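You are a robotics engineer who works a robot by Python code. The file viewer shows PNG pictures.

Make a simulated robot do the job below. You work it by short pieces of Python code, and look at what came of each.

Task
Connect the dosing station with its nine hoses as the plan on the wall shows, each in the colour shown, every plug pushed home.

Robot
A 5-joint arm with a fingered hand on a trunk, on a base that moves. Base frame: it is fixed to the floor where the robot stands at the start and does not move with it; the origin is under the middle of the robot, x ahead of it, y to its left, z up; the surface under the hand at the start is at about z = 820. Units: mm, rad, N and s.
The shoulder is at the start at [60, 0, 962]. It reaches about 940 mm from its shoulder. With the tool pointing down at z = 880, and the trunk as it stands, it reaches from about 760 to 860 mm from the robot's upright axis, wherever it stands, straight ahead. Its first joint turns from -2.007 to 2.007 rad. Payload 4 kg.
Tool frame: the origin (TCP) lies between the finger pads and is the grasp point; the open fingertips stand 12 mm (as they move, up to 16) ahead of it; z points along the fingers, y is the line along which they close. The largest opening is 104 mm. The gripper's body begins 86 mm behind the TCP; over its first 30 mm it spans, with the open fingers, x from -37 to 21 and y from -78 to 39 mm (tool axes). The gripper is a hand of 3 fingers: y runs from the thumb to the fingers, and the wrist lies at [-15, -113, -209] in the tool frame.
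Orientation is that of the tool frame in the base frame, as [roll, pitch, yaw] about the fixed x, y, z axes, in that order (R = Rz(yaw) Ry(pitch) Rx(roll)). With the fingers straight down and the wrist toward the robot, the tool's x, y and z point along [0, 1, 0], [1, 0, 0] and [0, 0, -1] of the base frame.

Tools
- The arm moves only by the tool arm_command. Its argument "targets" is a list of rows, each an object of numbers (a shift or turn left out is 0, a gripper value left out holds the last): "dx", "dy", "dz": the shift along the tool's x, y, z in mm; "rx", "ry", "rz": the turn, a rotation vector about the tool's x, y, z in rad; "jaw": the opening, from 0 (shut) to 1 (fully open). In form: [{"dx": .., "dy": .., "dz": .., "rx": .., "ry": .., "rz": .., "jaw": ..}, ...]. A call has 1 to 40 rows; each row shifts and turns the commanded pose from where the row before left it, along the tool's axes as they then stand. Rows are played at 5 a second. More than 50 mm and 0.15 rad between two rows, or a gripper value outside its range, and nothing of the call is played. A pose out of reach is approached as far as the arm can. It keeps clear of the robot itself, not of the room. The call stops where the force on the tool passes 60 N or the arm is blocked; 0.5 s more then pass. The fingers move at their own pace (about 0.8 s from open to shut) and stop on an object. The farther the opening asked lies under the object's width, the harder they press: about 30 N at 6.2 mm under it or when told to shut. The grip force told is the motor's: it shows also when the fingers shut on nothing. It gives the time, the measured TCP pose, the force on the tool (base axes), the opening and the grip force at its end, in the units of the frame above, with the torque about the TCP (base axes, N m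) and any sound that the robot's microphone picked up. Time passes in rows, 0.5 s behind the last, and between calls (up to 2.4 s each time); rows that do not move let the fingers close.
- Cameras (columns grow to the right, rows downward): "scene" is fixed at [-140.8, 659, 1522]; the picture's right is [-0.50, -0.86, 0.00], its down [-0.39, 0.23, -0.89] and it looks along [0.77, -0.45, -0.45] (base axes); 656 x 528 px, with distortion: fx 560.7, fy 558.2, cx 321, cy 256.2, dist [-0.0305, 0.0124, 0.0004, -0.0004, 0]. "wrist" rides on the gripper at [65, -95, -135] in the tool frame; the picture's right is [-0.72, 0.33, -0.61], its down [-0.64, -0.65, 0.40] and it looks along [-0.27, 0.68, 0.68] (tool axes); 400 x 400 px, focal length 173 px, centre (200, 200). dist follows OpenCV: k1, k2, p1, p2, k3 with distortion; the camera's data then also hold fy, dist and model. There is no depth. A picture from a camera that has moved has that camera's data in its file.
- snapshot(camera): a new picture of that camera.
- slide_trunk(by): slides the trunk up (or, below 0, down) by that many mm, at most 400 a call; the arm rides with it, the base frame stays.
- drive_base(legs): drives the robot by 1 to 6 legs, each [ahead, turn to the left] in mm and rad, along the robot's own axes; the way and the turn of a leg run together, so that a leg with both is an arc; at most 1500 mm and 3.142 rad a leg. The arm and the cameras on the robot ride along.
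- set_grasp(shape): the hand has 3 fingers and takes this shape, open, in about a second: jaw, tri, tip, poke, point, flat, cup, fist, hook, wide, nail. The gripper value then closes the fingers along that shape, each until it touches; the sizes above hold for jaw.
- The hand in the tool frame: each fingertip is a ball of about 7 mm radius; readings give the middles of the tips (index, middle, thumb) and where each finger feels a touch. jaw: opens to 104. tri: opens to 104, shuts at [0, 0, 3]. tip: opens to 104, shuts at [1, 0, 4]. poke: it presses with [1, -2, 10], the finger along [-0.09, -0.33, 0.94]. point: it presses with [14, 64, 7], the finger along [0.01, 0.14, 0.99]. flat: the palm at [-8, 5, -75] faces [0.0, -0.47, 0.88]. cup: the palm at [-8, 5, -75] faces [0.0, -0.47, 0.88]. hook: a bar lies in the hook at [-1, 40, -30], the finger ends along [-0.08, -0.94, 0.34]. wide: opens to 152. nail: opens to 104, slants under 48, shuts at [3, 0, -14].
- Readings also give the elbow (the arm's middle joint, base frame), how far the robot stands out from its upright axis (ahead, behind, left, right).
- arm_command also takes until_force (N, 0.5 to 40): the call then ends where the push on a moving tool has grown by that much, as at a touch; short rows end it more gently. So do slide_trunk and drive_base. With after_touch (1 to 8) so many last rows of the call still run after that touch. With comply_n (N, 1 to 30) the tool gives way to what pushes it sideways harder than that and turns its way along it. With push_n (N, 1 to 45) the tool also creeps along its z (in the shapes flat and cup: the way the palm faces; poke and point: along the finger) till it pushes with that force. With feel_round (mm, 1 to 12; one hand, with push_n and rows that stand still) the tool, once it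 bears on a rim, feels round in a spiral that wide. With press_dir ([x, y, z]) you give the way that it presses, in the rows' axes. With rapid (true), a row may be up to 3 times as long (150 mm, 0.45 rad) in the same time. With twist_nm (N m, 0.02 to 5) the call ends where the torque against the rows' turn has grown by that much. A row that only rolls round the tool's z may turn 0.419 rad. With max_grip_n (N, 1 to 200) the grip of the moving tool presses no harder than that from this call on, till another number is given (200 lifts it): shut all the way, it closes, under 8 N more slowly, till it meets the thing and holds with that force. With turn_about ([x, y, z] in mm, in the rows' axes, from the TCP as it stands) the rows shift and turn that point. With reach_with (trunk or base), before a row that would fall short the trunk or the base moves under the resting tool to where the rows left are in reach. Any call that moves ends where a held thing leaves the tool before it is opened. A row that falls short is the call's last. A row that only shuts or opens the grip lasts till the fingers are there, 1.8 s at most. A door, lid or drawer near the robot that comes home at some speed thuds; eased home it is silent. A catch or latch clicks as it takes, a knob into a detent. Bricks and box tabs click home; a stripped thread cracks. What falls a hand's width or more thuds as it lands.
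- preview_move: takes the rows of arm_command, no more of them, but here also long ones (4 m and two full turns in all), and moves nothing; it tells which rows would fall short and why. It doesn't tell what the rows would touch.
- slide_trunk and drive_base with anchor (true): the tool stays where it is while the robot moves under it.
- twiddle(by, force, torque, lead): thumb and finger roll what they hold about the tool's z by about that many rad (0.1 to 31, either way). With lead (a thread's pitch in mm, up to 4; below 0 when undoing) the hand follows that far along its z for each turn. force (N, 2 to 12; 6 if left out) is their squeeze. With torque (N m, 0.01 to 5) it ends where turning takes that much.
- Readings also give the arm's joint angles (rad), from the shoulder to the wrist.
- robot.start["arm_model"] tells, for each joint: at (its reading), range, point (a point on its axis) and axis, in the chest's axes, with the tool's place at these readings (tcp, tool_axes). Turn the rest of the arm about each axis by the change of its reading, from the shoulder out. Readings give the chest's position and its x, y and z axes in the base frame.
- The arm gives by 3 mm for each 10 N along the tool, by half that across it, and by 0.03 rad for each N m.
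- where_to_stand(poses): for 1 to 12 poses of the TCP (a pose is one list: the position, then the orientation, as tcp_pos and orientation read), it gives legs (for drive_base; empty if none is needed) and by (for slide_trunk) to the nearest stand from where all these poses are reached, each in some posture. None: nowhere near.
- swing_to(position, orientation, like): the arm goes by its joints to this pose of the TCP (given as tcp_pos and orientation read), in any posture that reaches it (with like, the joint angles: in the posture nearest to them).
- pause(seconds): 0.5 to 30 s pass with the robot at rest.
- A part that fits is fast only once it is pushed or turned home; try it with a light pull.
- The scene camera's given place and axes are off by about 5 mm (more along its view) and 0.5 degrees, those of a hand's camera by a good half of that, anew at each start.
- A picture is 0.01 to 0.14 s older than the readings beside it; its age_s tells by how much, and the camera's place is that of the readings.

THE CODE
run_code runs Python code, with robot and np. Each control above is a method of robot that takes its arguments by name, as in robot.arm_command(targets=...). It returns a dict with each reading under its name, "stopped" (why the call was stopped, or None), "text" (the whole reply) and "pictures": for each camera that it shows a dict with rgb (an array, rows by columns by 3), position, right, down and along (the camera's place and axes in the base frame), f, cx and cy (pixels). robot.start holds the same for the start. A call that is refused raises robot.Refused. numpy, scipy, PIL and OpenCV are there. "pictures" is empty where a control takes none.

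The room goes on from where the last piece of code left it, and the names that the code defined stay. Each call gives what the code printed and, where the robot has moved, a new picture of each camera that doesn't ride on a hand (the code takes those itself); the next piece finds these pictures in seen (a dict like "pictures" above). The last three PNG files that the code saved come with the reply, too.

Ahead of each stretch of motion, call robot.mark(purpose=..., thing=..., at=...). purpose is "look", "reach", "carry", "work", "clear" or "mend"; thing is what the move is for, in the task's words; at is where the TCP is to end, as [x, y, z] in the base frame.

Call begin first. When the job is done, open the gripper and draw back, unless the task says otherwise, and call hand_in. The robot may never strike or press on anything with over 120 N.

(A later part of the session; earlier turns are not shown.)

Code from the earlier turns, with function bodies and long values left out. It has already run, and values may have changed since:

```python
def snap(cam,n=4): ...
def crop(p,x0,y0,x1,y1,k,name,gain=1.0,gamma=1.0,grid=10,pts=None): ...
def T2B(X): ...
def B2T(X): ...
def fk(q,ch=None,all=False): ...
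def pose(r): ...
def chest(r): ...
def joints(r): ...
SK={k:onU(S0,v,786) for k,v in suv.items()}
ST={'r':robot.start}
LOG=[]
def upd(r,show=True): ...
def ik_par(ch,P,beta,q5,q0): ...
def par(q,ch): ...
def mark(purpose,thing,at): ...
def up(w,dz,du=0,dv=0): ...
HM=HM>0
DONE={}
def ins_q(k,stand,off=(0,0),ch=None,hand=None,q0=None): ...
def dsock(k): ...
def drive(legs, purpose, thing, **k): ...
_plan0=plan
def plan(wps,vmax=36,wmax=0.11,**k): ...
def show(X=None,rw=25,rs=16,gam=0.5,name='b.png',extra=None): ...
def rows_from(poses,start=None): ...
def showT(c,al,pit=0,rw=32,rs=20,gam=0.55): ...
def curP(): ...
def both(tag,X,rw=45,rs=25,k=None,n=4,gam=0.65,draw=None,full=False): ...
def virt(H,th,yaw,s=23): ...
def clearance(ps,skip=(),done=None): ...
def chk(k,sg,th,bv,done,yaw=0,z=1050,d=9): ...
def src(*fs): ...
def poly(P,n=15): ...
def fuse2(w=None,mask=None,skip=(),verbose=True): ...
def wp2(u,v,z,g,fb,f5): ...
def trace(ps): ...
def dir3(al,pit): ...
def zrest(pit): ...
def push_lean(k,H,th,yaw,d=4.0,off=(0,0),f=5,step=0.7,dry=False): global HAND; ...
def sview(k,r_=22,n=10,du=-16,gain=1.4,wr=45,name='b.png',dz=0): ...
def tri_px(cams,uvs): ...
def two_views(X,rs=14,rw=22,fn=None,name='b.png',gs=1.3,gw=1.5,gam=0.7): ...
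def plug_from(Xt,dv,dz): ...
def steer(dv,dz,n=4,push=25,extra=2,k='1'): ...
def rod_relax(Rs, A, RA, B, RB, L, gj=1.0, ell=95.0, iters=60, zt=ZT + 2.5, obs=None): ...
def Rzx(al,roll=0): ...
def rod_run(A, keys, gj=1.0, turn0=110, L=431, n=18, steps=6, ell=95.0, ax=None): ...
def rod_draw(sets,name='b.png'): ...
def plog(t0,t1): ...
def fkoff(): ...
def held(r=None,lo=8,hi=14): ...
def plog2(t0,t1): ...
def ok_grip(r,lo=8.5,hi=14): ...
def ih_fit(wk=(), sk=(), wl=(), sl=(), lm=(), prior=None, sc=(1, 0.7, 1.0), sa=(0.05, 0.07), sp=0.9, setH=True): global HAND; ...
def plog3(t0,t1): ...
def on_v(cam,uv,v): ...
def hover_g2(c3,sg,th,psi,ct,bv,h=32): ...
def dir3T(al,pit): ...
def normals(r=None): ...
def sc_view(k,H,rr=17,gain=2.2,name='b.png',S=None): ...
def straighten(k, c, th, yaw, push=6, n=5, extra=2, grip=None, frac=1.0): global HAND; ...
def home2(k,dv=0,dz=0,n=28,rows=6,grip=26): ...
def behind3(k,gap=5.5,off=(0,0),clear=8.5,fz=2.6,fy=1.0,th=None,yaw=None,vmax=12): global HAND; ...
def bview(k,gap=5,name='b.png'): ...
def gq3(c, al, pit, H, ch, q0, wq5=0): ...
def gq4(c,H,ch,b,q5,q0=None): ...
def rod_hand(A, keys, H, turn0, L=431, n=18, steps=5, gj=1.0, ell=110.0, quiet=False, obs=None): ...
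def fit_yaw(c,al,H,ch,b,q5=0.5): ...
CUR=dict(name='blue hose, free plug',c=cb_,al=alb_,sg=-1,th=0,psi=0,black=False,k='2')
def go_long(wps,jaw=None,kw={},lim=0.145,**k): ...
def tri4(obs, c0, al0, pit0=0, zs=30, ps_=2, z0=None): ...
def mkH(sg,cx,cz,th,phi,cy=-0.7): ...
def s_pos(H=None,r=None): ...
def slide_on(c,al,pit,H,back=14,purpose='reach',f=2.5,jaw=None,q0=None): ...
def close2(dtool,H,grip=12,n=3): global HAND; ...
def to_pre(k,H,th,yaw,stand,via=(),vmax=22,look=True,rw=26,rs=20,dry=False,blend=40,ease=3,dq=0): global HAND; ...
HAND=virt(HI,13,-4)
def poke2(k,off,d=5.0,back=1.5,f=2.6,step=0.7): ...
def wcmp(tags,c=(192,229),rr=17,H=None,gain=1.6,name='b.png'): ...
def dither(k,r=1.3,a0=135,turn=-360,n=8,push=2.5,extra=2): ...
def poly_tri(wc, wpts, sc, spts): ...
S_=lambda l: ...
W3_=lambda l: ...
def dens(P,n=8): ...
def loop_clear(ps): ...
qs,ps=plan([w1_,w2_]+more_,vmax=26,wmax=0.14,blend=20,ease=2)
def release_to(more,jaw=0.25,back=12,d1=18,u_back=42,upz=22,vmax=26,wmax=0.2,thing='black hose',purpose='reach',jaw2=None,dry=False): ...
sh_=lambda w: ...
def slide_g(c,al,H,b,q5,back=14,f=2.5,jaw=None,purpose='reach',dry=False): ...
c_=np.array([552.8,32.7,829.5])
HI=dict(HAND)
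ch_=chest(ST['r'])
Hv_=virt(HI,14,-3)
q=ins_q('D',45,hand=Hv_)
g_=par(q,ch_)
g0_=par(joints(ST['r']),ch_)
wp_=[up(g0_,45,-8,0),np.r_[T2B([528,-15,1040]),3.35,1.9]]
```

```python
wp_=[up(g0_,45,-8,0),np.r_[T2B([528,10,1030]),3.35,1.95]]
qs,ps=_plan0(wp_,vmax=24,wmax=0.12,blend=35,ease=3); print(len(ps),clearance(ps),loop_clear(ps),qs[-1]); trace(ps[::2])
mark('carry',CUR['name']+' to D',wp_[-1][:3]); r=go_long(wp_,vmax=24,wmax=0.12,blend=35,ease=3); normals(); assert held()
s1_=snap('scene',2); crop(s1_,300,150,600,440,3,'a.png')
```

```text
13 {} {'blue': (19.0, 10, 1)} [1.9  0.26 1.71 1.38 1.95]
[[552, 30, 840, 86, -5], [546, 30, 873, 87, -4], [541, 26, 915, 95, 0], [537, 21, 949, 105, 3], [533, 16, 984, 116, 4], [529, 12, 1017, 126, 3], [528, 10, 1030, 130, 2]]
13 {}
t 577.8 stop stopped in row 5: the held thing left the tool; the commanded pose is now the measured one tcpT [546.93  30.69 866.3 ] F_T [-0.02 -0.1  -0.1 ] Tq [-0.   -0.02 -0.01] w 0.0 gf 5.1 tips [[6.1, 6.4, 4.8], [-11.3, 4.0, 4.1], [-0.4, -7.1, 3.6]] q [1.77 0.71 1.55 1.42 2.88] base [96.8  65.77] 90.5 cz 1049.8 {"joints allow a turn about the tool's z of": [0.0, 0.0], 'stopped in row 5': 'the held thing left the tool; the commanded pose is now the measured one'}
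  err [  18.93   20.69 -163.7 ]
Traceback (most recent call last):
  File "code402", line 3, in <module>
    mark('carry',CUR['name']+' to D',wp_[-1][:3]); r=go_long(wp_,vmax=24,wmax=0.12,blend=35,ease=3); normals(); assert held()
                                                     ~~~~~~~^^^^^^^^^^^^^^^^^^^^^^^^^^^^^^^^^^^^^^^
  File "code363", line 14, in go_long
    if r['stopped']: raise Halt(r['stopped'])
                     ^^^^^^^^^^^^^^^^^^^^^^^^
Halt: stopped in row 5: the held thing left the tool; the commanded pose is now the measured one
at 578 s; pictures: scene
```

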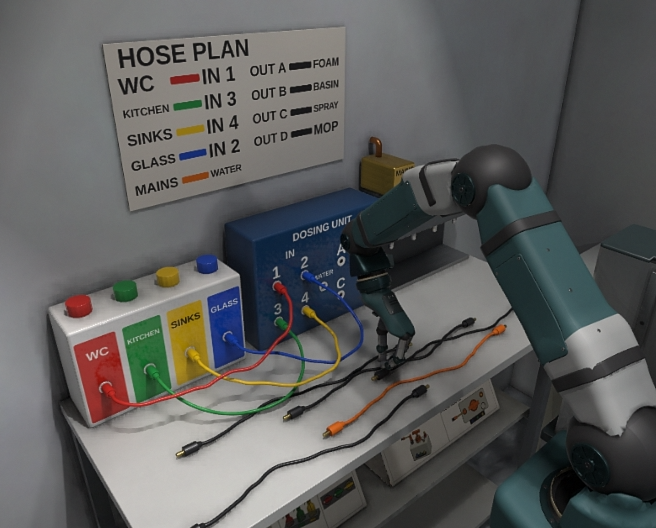

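```python
both('slip',T2B(c_),n=10); fuse2(mask=HM); showT(c_,86.5,-5,rw=36,rs=18)
for l in LOG:
    if l.get('touch') and all(t is not None for t in l['touch']) and 8<l['width']<15 and abs(l['gripper_force']-12)<6 and pose(l)[0][2]<845:
        p,R=pose(l); print(l['t'],B2T(p).round(1),'roll',round(np.degrees(np.arcsin(-R[2,1]))),'lean',round(np.degrees(np.arcsin(R[2,0]))),l['width'],(np.array(l['touch'])-np.array(l['fingertips'])).round(1).tolist(),'low',round(min((p+R@np.array(t))[2] for t in l['fingertips']),1), l['force'][2])
```

```text
fuse [] shift [0. 0. 0.] res/sg [] vs reading [-0.05  0.21 -0.4 ] []
57.3 [ 650.6 -147.4  834.9] roll -1 lean -15 9.2 [[-2.1, -4.4, -0.3], [1.5, -4.3, 2.7], [0.3, 5.7, 2.3]] low 829.7 1.5
125.1 [691.9 459.6 833.3] roll 0 lean 10 11.6 [[0.2, -3.8, 0.2], [2.8, -0.6, -0.5], [1.1, 4.0, 0.1]] low 829.7 1.3
170.9 [681.3 481.7 834.7] roll 0 lean 11 11.0 [[0.2, -4.0, -0.6], [-0.3, -5.2, 1.9], [-0.7, 5.5, 0.0]] low 830.0 2.3
209.6 [651.8  45.5 833.3] roll -2 lean -14 11.4 [[0.0, -3.4, -1.1], [-0.4, -5.1, 0.7], [0.6, 4.6, 0.7]] low 827.9 3.3
396.7 [684.2 200.1 837.6] roll -1 lean 0 9.8 [[-0.2, -4.7, 1.0], [3.7, -3.4, -3.9], [1.0, 6.5, -1.1]] low 834.6 0.0
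410.8 [533.5 286.6 836. ] roll -1 lean -10 11.2 [[0.9, -5.1, 0.5], [0.5, -4.6, 1.9], [-0.3, 4.7, 2.3]] low 831.4 0.9
422.0 [534.  287.  832.6] roll -1 lean 3 13.4 [[0.2, -4.5, 0.9], [0.9, -5.2, -0.7], [0.1, 4.5, 1.2]] low 828.0 4.5
462.2 [ 690.1 -215.4  834.6] roll 0 lean -10 12.8 [[0.0, -3.6, 1.1], [-0.1, -5.0, 2.8], [-0.3, 4.3, -0.6]] low 829.1 1.8
478.7 [491.1 427.6 836.6] roll 1 lean -22 10.6 [[0.1, -3.7, 0.2], [1.5, -5.9, 0.0], [-1.4, 4.8, 2.7]] low 830.5 2.5
497.7 [556.  449.9 836.9] roll 0 lean -19 9.5 [[1.7, -4.9, -1.3], [0.8, -5.5, -0.4], [0.7, 4.9, 1.4]] low 831.7 0.5
541.2 [710.1 578.3 818.6] roll 29 lean 4 13.6 [[-0.1, -5.0, -1.4], [1.1, -4.9, -0.5], [-0.1, 4.3, 0.6]] low 808.2 0.2
576.5 [552.1  29.8 835.6] roll 6 lean -7 11.7 [[0.3, -4.2, -0.5], [0.2, -3.8, 2.0], [0.1, 5.0, -0.3]] low 829.5 0.8
at 578 s; pictures: b.png
```

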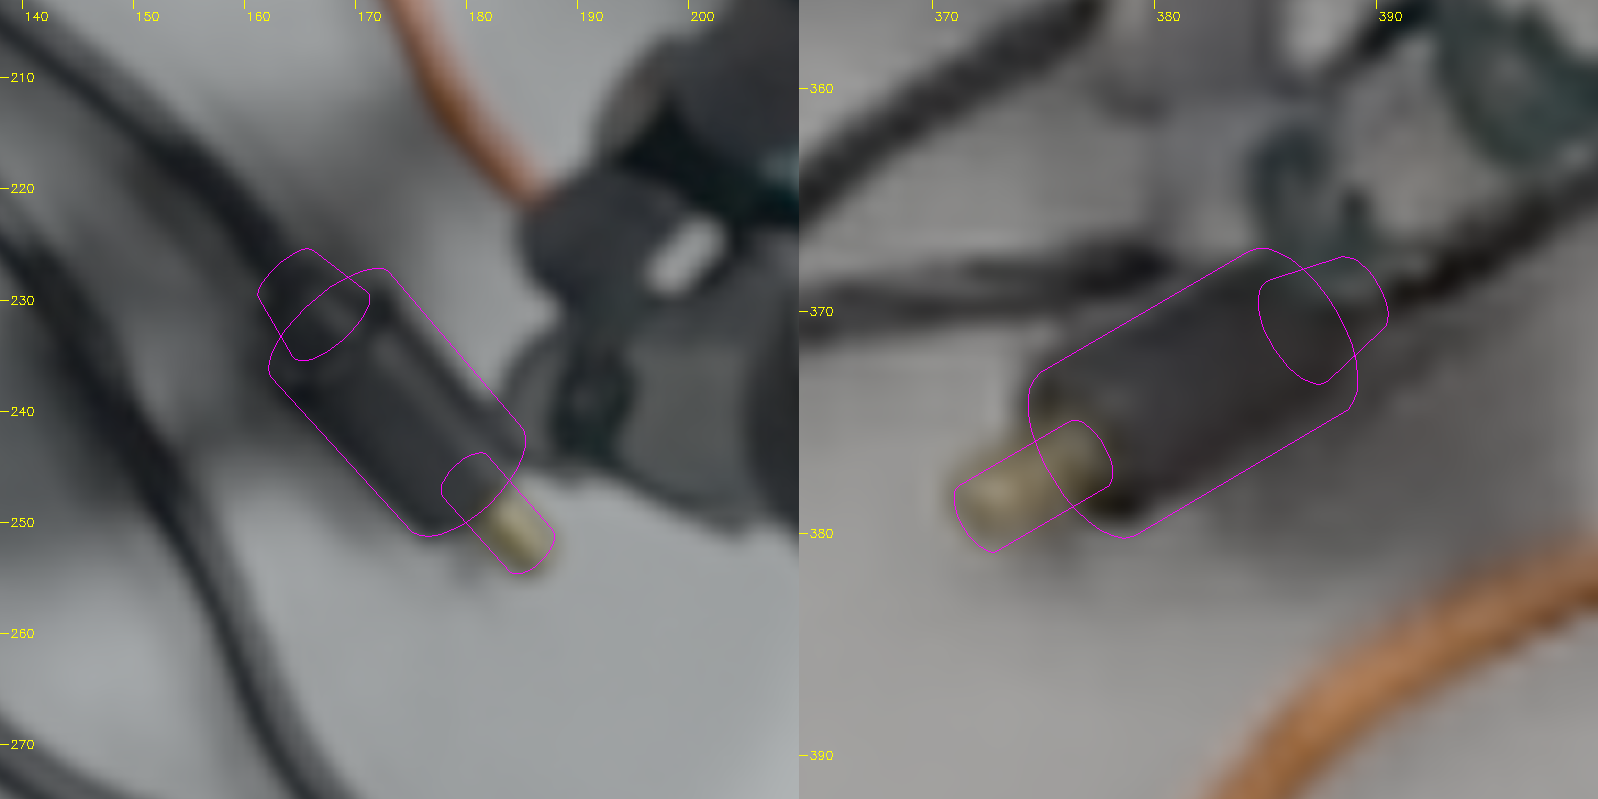

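```python
def land(c,al,H,b,q5,back=12,f=2.0,jaw=None,purpose='reach',zlow=826.2,dry=False,wait=0):
    # as slide_g, but straight down at the end until the lowest fingertip touches the table
    ch=chest(ST['r']); o=fkoff(); q,e,a,p,ro=fit_yaw(np.array(c)-o,al,H,ch,b,q5); g=par(q,ch); P,R=fk(q,ch)
    tips=np.array([[6,19,3.6],[-11,19,3.6],[0,-20,3.3]]); low=(P+tips@R.T)[:,2]; print(q.round(2),'al',round(a,1),'pit',round(p,1),'roll',round(ro,1),'tips z',low.round(1))
    g=up(g,828-low.min()); qs,ps=plan([up(g,back),up(g,2.5)],vmax=11,wmax=0.05,blend=6,ease=1.8)
    for z in np.arange(1.4,zlow-828-0.01,-1.0): ps.append(fk(ik_par(ch,up(g,z)[:3],g[3],g[4],qs[-1])[0],ch))
    rows=rows_from(ps); print(clearance(ps),loop_clear(ps))
    if dry: return
    if jaw:
        rows=[{}]*wait+rows; rows[0]=dict(rows[0],jaw=jaw)
    mark(purpose,CUR['name'],g[:3]); r=upd(robot.arm_command(targets=rows,until_force=f)); both('down',T2B(c),n=8); p,R=fuse2(mask=HM); print('plug in tool',R.T@(T2B(c)-p),'want',H['c'],'tips z',(pose(r)[0]+np.array(r['fingertips'])@R.T)[:,2]); return r
c_=np.array([552.9,32.9,829.4]); Hg_=mkH(-1,-1.9,3.3,11,-3)
r=land(c_,86.0,Hg_,3.77,2.9,jaw=0.24,purpose='mend',wait=1); showT(c_,86.5,-5)
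```

```text
[1.77 0.84 1.44 1.49 2.92] al 86.0 pit -3.6 roll 1.7 tips z [827.3 829.4 829.4]
{} {'blue': (15.0, 11, 4)}
t 580.8 stop stopped in row 7: the force on the tool changed by as much as was asked; the commanded pose now lies on the row's line, as far along as the tool got tcpT [554.63  30.1  836.9 ] F_T [ 0.35 -0.36 -0.2 ] Tq [ 0.02 -0.03 -0.01] w 25.1 gf 0.0 tips [[5.0, 19.2, 3.8], [-10.9, 20.4, 3.6], [0.5, -21.2, 2.9]] q [1.77 0.84 1.44 1.49 2.93] base [96.8  65.77] 90.5 cz 1049.8 {"joints allow a turn about the tool's z of": [0.0, 0.0], 'stopped in row 7': "the force on the tool changed by as much as was asked; the commanded pose now lies on the row's line, as far along as the tool got"}
fuse [] shift [0. 0. 0.] res/sg [] vs reading [-0.77  0.56 -0.7 ] []
plug in tool [-1.36  1.2   6.99] want [-1.9 -0.7  3.3] tips z [831.95 834.09 834.58]
at 581 s; pictures: scene, b.png
```

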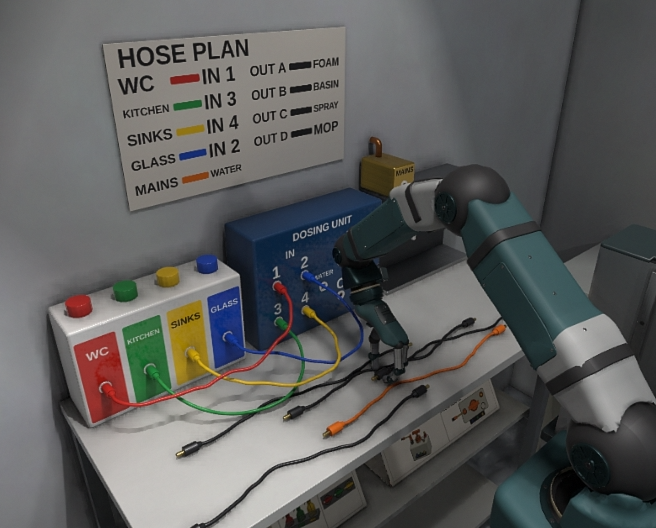

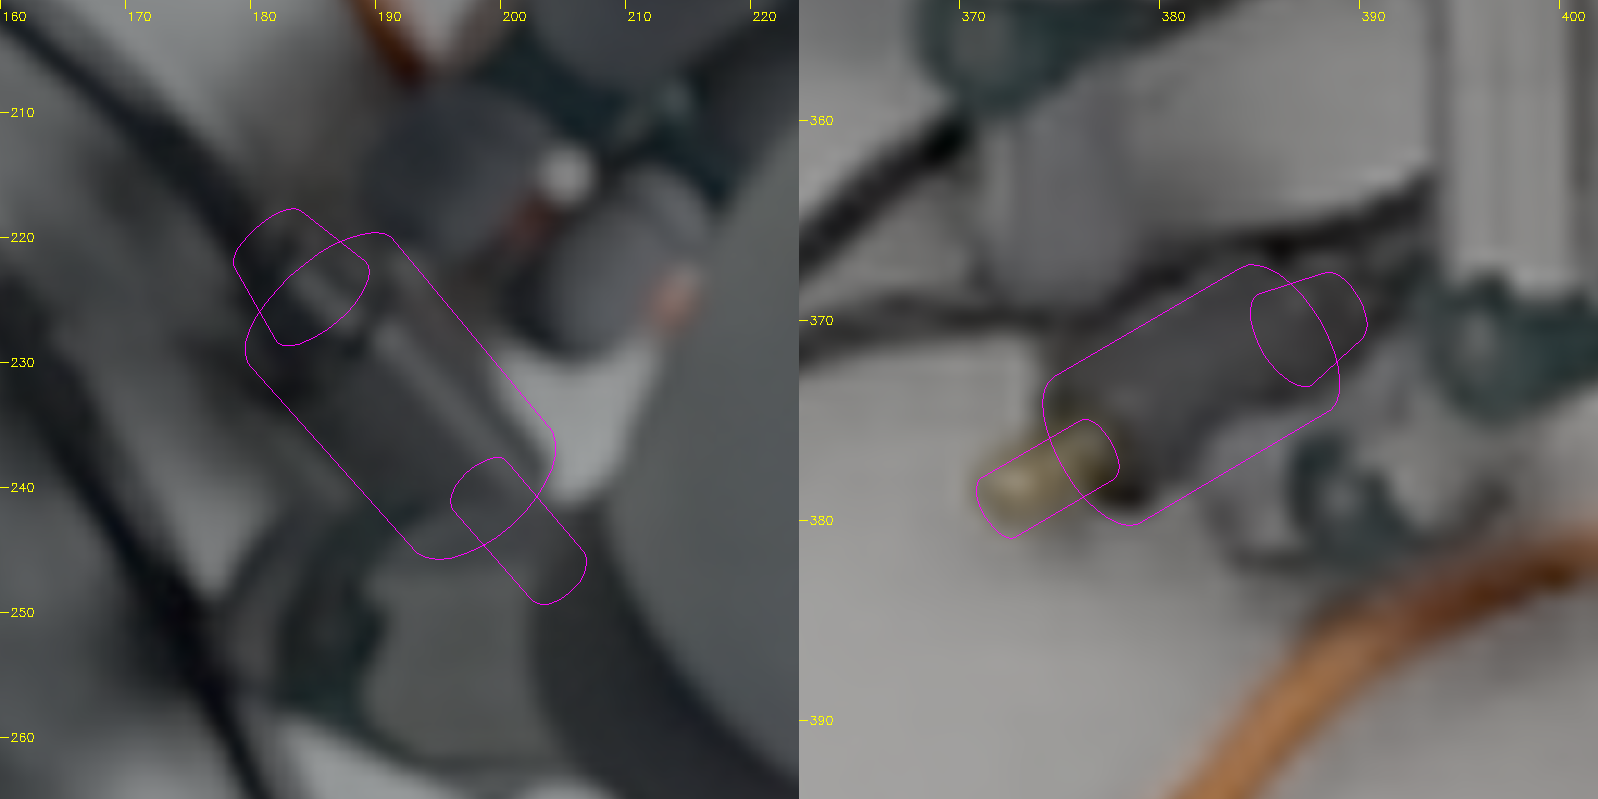

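```python
def sink(dT,dz,jaw=None,f=2.5,step=1.0,purpose='reach',c=None):
    ch=chest(ST['r']); q=joints(ST['r']); g=par(q,ch); st=fk(q,ch); ps=[]
    for z in np.arange(0,dz+0.01,step): ps.append(fk(ik_par(ch,up(g,-z,*dT)[:3],g[3],g[4],q)[0],ch))
    rows=rows_from(ps,start=st)
    if jaw: rows[0]['jaw']=jaw; rows.insert(1,{})
    mark(purpose,CUR['name'],ps[-1][0]); r=upd(robot.arm_command(targets=rows,until_force=f)); both('down',T2B(c),n=8); p,R=fuse2(mask=HM); print('plug in tool',R.T@(T2B(c)-p),'tips z',(pose(r)[0]+np.array(r['fingertips'])@R.T)[:,2]); return r
r=sink((-1.8,0),6,jaw=0.19,purpose='mend',c=c_); showT(c_,86.5,-5)
```

```text
t 582.4 stop stopped in row 6: the force on the tool changed by as much as was asked; the commanded pose now lies on the row's line, as far along as the tool got tcpT [552.62  30.82 834.4 ] F_T [ 0.26 -0.95  1.5 ] Tq [-0.05 -0.    0.  ] w 15.9 gf 2.9 tips [[5.8, 14.3, 4.2], [-11.1, 14.3, 3.9], [-0.2, -13.7, 2.8]] q [1.77 0.83 1.45 1.49 2.93] base [96.8  65.77] 90.5 cz 1049.8 {'touch': [[5.9, 8.8, 4.5], [-11.3, 9.0, 4.6], [0.2, -7.5, 3.8]], "joints allow a turn about the tool's z of": [0.0, 0.0], 'stopped in row 6': "the force on the tool changed by as much as was asked; the commanded pose now lies on the row's line, as far along as the tool got"}
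fuse [] shift [0. 0. 0.] res/sg [] vs reading [-1.05  0.73  0.12] []
plug in tool [-0.72 -1.16  5.29] tips z [829.1  831.5  832.04]
at 582 s; pictures: scene, b.png
```

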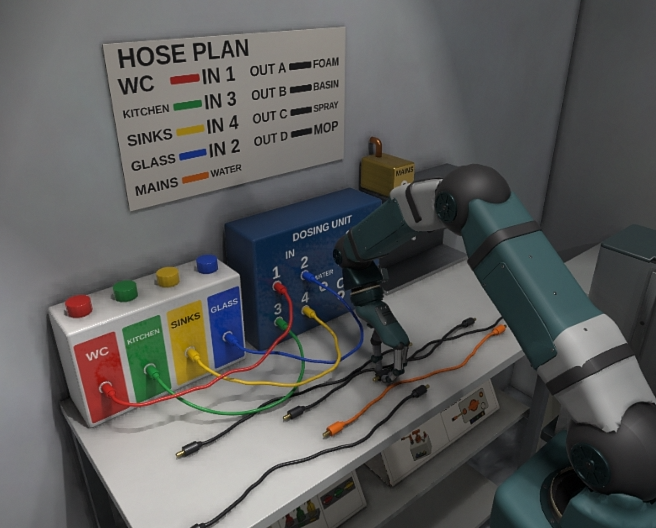

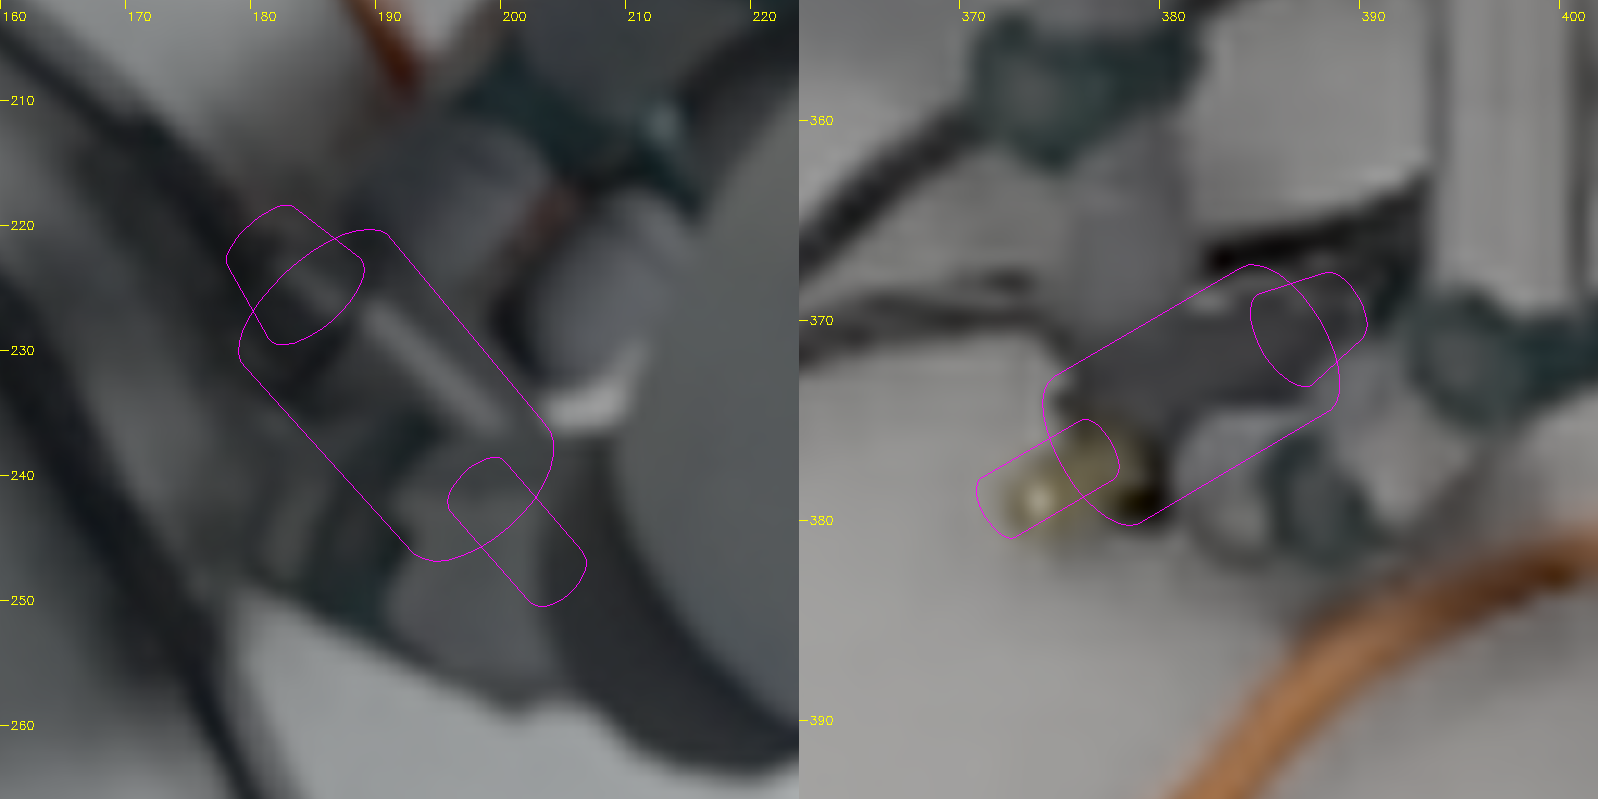

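```python
def press_close(H,grip=11,push=4.5,n0=3,purpose='reach'):
    global HAND
    p0,R0_=pose(ST['r']); mark(purpose,CUR['name'],p0-[0,0,1])
    r=upd(robot.arm_command(targets=[{}]*n0+[dict(jaw=0.0)]+[{}]*2,push_n=push,max_grip_n=grip)); p,R=pose(r)
    HAND=dict(c=H['c']-R.T@(p-p0),a=H['a']); normals(); print('tips z',(p+np.array(r['fingertips'])@R.T)[:,2],HAND); return r
r=press_close(mkH(-1,-1.2,5.3,10,-3),purpose='mend'); both('closed',T2B(c_),n=10); fuse2(mask=HM); p,R=curP(); show(p+R@HAND['c'],rw=30,rs=16,gam=0.5); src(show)
```

```text
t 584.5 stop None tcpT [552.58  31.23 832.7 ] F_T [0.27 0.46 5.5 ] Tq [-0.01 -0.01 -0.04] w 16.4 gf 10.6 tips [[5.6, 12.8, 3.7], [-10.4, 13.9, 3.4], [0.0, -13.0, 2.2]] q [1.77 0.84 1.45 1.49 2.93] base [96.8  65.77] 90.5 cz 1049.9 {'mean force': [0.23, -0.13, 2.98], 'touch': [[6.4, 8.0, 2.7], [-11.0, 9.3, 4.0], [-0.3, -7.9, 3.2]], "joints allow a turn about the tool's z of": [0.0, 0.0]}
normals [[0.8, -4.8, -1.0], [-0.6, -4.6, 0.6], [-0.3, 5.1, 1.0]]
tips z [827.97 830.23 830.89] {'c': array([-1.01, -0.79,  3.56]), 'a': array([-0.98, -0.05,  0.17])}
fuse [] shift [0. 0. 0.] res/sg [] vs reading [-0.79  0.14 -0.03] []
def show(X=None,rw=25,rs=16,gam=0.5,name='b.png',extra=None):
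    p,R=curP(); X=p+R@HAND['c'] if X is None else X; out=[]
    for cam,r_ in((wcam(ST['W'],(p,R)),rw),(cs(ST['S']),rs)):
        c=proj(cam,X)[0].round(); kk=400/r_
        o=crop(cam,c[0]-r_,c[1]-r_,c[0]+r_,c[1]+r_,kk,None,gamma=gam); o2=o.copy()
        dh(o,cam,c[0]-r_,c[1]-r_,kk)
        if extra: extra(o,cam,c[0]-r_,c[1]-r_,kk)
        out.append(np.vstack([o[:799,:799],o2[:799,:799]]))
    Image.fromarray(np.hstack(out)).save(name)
at 584 s; pictures: scene, b.png
```

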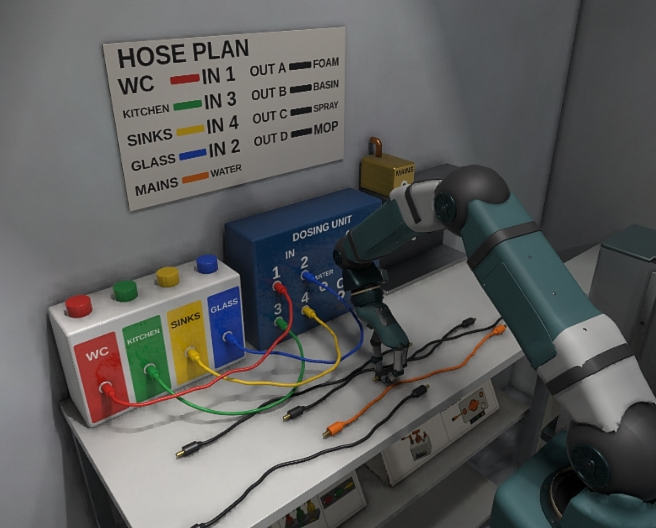

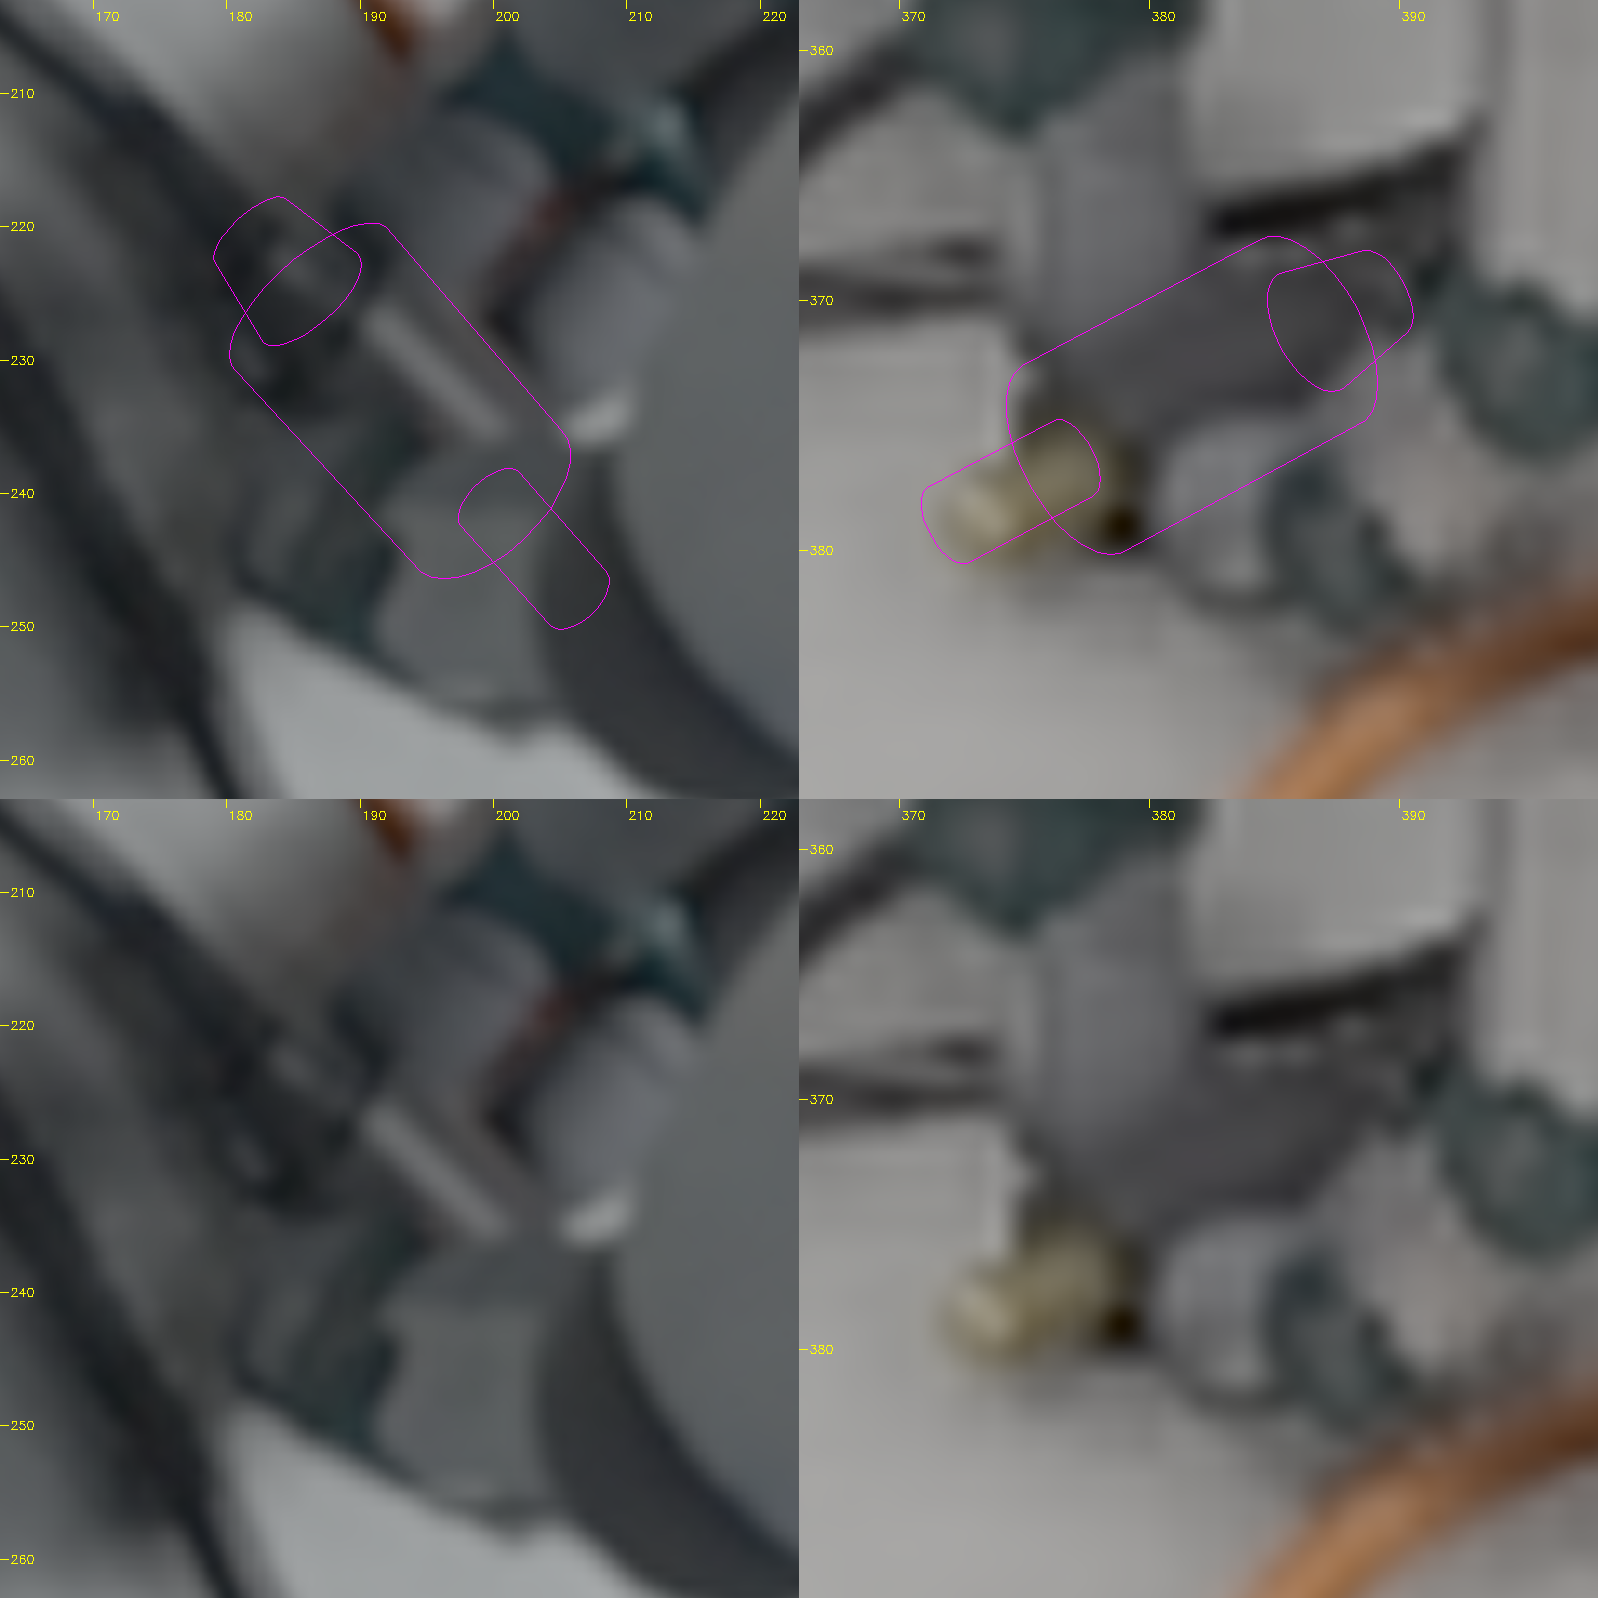

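```python
HAND['c'][1]=0.0
g0_=par(joints(ST['r']),chest(ST['r']))
wp_=[up(g0_,45,-6,0),np.r_[T2B([528,12,1030]),3.35,1.95]]
qs,ps=_plan0(wp_,vmax=22,wmax=0.12,blend=35,ease=5); print(len(ps),clearance(ps),loop_clear(ps),qs[-1])
mark('carry',CUR['name']+' to D',wp_[-1][:3]); r=go_long(wp_,vmax=22,wmax=0.12,blend=35,ease=5); normals()
both('carry',pose(r)[0],n=8); fuse2(); show(rw=30,rs=18)
```

```text
16 {} {'blue': (15.9, 11, 0)} [1.9  0.26 1.71 1.38 1.95]
16 {}
t 588.0 stop None tcpT [ 527.76   11.39 1028.5 ] F_T [ 0.18 -0.13 -0.1 ] Tq [-0.01  0.03  0.02] w 15.3 gf 10.6 tips [[6.0, 13.2, 4.3], [-10.4, 13.9, 3.4], [0.0, -13.0, 2.2]] q [1.9  0.26 1.71 1.38 1.95] base [96.8  65.77] 90.5 cz 1049.8 {'touch': [[6.8, 9.5, 4.7], [-11.4, 7.8, 5.0], [0.5, -6.2, 4.0]], "joints allow a turn about the tool's z of": [0.0, 0.0]}
  err [-0.24 -0.61 -1.5 ]
normals [[0.8, -3.7, 0.4], [-1.0, -6.1, 1.6], [0.5, 6.8, 1.8]]
fuse [] shift [0. 0. 0.] res/sg [] vs reading [-0.22  0.18  0.13] []
at 588 s; pictures: scene, b.png
```

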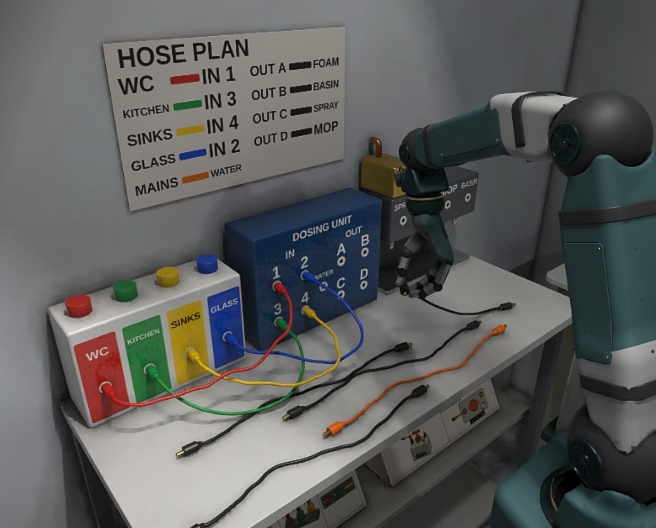

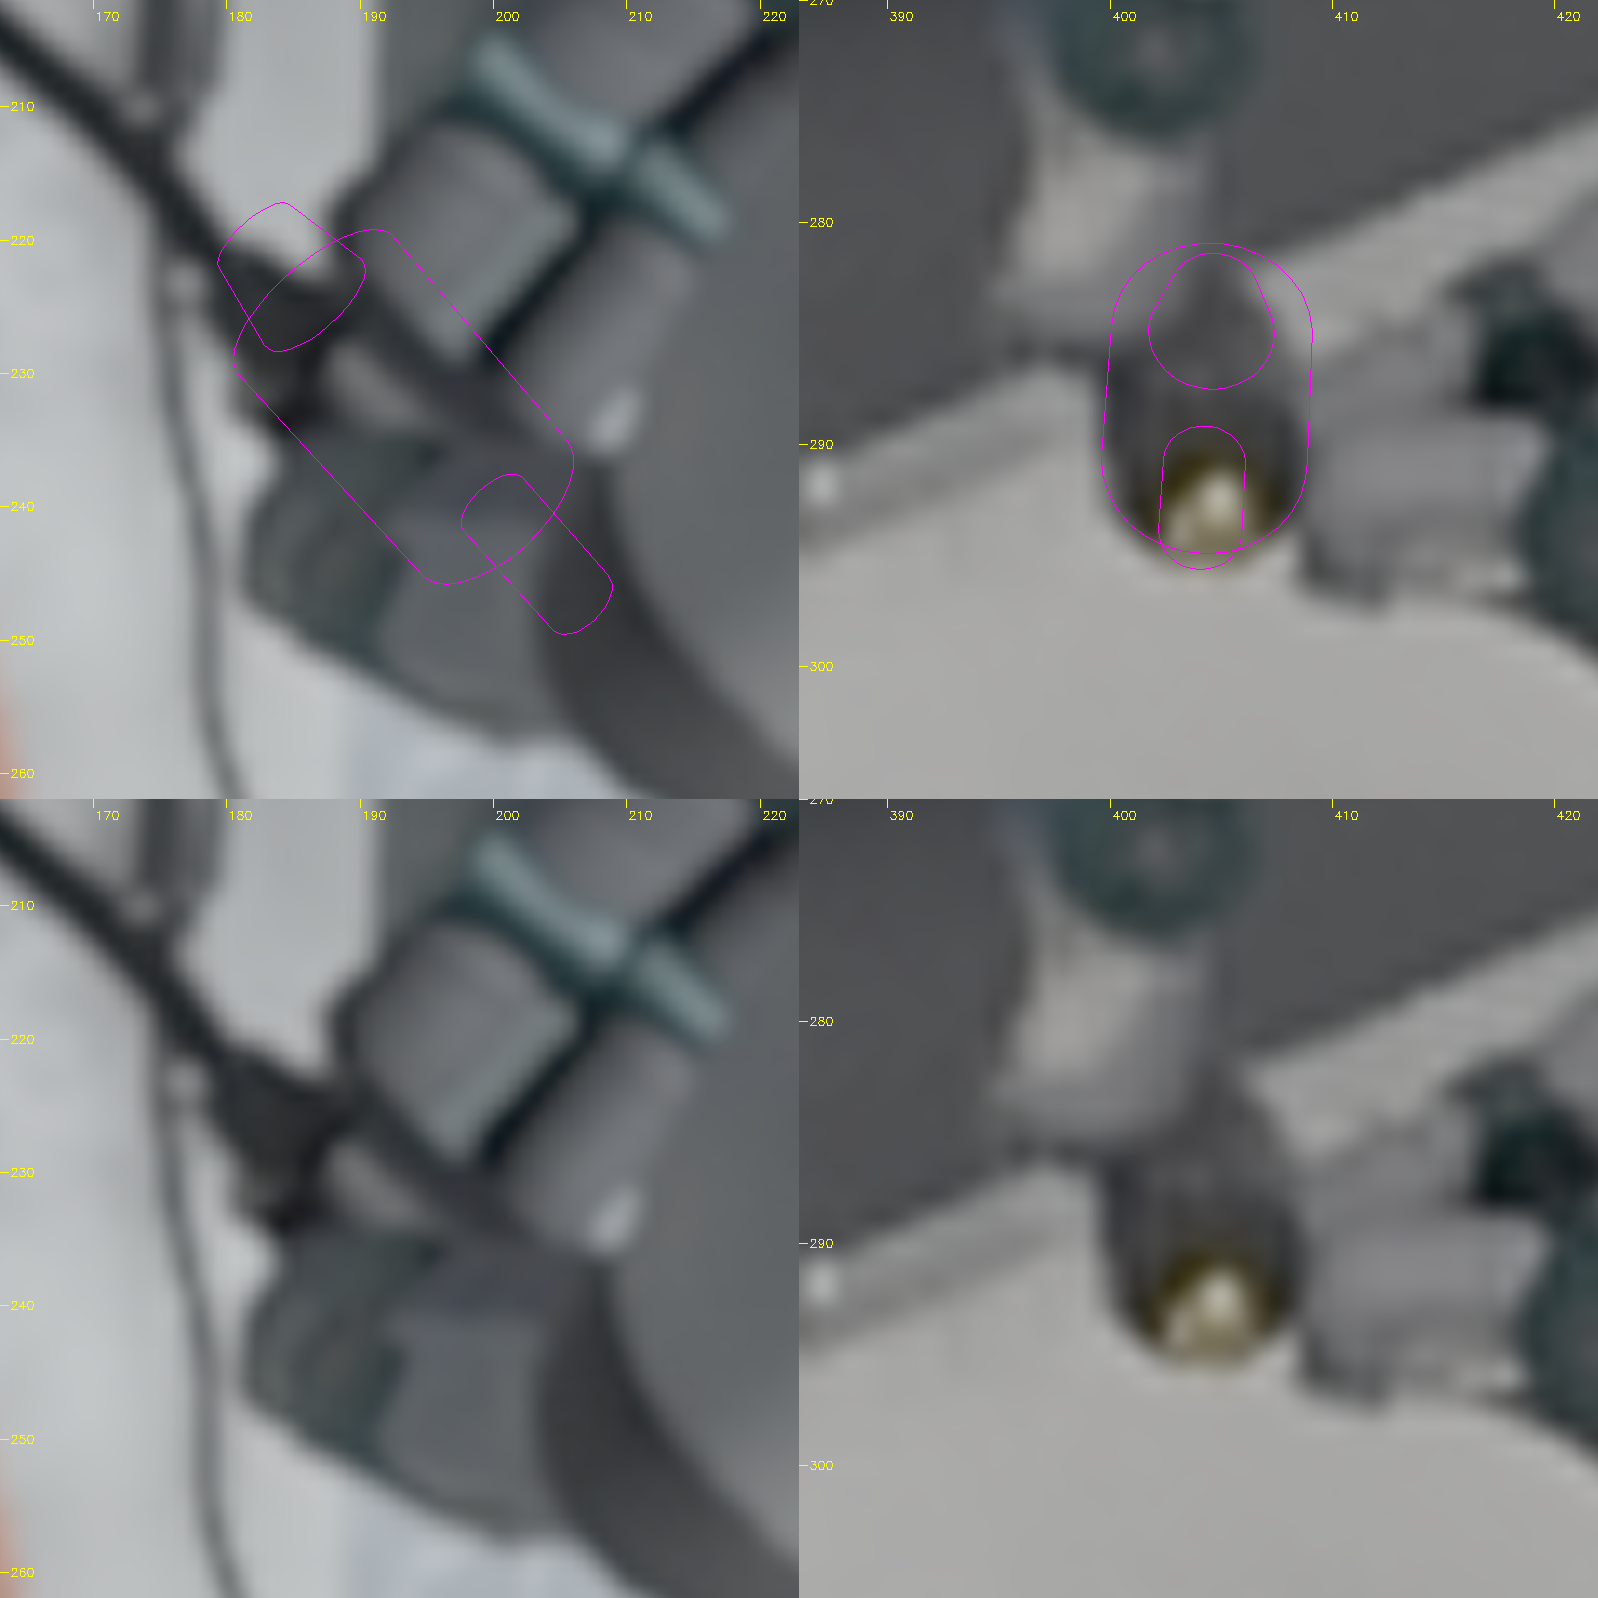

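```python
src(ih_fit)
HI=ih_fit(wk=[(-18.5,(180.2,222.3),0.8),(-11,(184.5,228.3),1.0)],sk=[(23,(404.6,293.2),0.4),(11,(404.3,290.7),0.4)],prior=HAND,sc=1.5,sa=6)
```

```text
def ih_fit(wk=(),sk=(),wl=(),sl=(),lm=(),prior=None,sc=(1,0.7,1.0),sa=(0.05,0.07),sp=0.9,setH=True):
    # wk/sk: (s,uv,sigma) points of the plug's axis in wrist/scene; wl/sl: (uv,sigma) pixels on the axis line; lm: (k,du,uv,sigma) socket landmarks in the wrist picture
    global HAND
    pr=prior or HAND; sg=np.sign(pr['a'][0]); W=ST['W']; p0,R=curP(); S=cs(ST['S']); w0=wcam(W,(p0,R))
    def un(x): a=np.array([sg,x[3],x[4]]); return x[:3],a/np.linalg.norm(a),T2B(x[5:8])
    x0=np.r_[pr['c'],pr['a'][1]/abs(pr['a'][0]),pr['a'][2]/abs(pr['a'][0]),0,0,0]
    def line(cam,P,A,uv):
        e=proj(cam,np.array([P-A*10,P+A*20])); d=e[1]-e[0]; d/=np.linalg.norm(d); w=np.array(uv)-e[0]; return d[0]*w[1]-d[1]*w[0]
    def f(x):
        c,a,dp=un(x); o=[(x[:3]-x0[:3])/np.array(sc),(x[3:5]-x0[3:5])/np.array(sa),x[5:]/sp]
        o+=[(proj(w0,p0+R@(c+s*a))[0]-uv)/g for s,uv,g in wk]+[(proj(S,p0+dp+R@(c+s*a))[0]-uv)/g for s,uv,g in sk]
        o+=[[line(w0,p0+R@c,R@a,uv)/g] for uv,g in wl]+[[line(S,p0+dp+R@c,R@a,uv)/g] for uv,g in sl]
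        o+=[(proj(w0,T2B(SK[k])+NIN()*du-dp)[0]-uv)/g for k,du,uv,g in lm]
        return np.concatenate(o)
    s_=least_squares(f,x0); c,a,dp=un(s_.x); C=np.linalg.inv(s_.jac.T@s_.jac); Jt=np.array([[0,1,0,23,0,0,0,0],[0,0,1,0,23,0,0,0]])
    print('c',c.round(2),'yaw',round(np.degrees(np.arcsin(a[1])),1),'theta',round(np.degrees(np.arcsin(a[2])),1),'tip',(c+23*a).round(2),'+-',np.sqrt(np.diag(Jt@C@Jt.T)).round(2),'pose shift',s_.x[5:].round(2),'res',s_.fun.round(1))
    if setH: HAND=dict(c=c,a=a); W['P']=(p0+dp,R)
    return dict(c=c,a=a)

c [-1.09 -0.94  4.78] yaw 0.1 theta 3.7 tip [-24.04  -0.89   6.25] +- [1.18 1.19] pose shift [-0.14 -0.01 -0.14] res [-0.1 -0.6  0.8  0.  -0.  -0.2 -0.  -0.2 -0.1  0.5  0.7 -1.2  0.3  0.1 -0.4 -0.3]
at 588 s; pictures: none, as the robot has not moved
```

```python
r=drive([[-150,0]],'carry',CUR['name']+' to D'); normals()
ch_=chest(ST['r']); Hv_=virt(HI,14,-3); q=ins_q('D',45,hand=Hv_); g_=par(q,ch_); print(q.round(2),B2T(g_[:3]))
wp_=[wp2(545,-150,1075,g_,0.4,0.28),wp2(570,-165,1075,g_,0.7,0.62),wp2(625,-140,990,g_,1,0.93),up(g_,10,-22),g_]
qs,ps=_plan0(wp_,vmax=22,wmax=0.135,blend=45,ease=3); print(len(ps),clearance(ps),loop_clear(ps)); trace(ps[::2])
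```

```text
t 589.6 stop None tcpT [ 529.71 -138.06 1028.5 ] F_T [-0.45  0.37 -0.6 ] Tq [-0.01  0.    0.01] w 15.3 gf 10.7 tips [[6.0, 13.2, 4.3], [-10.4, 13.9, 3.4], [0.0, -13.0, 2.2]] q [1.9  0.26 1.71 1.38 1.95] base [ 97.05 -83.63] 90.4 cz 1050.5 {'touch': [[5.4, 9.2, 3.7], [-10.4, 9.9, 5.4], [-0.5, -8.0, 3.4]]}
planned [ 101.21  -85.02   90.49 1049.8 ] got [ 102.06  -85.92   90.52 1050.5 ]
normals [[-0.6, -4.0, -0.6], [0.0, -4.0, 2.0], [-0.5, 5.0, 1.2]]
[ 1.67  0.71  1.45  0.81 -1.85] [ 694.09 -117.25  880.91]
35 {} {}
[[531, -139, 1032, 139, 8], [533, -141, 1039, 149, 7], [537, -144, 1050, 164, 5], [541, -147, 1060, 178, 3], [545, -150, 1068, -167, 0], [549, -152, 1072, -151, -1], [554, -155, 1075, -136, -3], [559, -158, 1075, -120, -3], [565, -160, 1072, -103, -3], [573, -160, 1066, -87, -2], [582, -159, 1055, -70, -1], [593, -154, 1039, -53, 1], [606, -149, 1020, -36, 3], [620, -142, 995, -20, 5], [639, -133, 960, -5, 6], [658, -124, 922, 3, 6], [679, -117, 888, 8, 6], [694, -117, 881, 9, 6]]
at 590 s; pictures: scene
```

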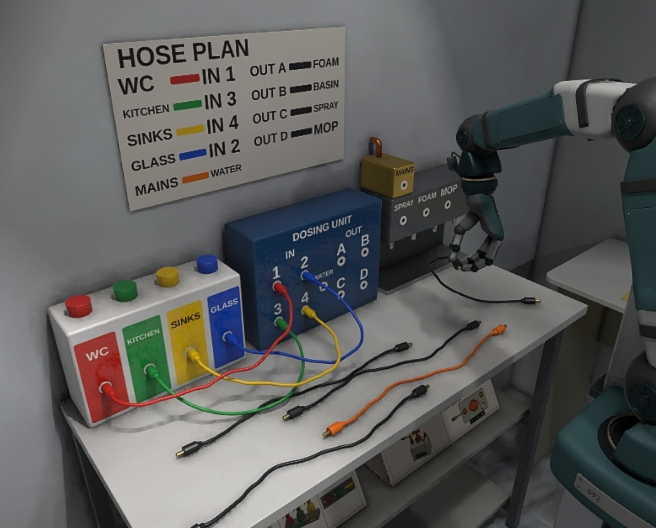

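```python
q=ins_q('D',34,hand=Hv_); g_=par(q,ch_)
wp_=[wp2(545,-150,1075,g_,0.4,0.28),wp2(570,-165,1075,g_,0.7,0.62),wp2(625,-140,990,g_,1,0.93),up(g_,10,-22),g_]
mark('carry',CUR['name']+' to D',g_[:3]); r=go_long(wp_,vmax=22,wmax=0.135,blend=45,ease=3); normals()
both('pre D',T2B(SK['D']),n=12); fuse2(); p,R=curP(); print('true tip-socket',B2T(p+R@(HAND['c']+23*HAND['a']))-SK['D']); show(p+R@(HAND['c']+10*HAND['a']),rw=30,rs=20,gam=0.55,extra=dsock('D'))
```

```text
37 {}
t 594.0 stop stopped in row 15: the held thing left the tool; the commanded pose is now the measured one tcpT [ 553.65 -153.41 1073.7 ] F_T [ 0.96 -0.35  0.3 ] Tq [-0.01  0.   -0.04] w 0.1 gf 6.8 tips [[6.1, 5.8, 3.7], [-10.9, 6.1, 3.4], [-0.6, -6.1, 3.7]] q [1.92 0.33 1.49 1.35 0.5 ] base [ 97.06 -83.53] 90.4 cz 1050.5 {"joints allow a turn about the tool's z of": [0.0, 0.0], 'heard': 'thud', 'stopped in row 15': 'the held thing left the tool; the commanded pose is now the measured one'}
  err [-151.44  -36.09  192.79]
Traceback (most recent call last):
  File "code410", line 3, in <module>
    mark('carry',CUR['name']+' to D',g_[:3]); r=go_long(wp_,vmax=22,wmax=0.135,blend=45,ease=3); normals()
                                                ~~~~~~~^^^^^^^^^^^^^^^^^^^^^^^^^^^^^^^^^^^^^^^^
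  File "code363", line 14, in go_long
    if r['stopped']: raise Halt(r['stopped'])
                     ^^^^^^^^^^^^^^^^^^^^^^^^
Halt: stopped in row 15: the held thing left the tool; the commanded pose is now the measured one
at 594 s; pictures: scene
```

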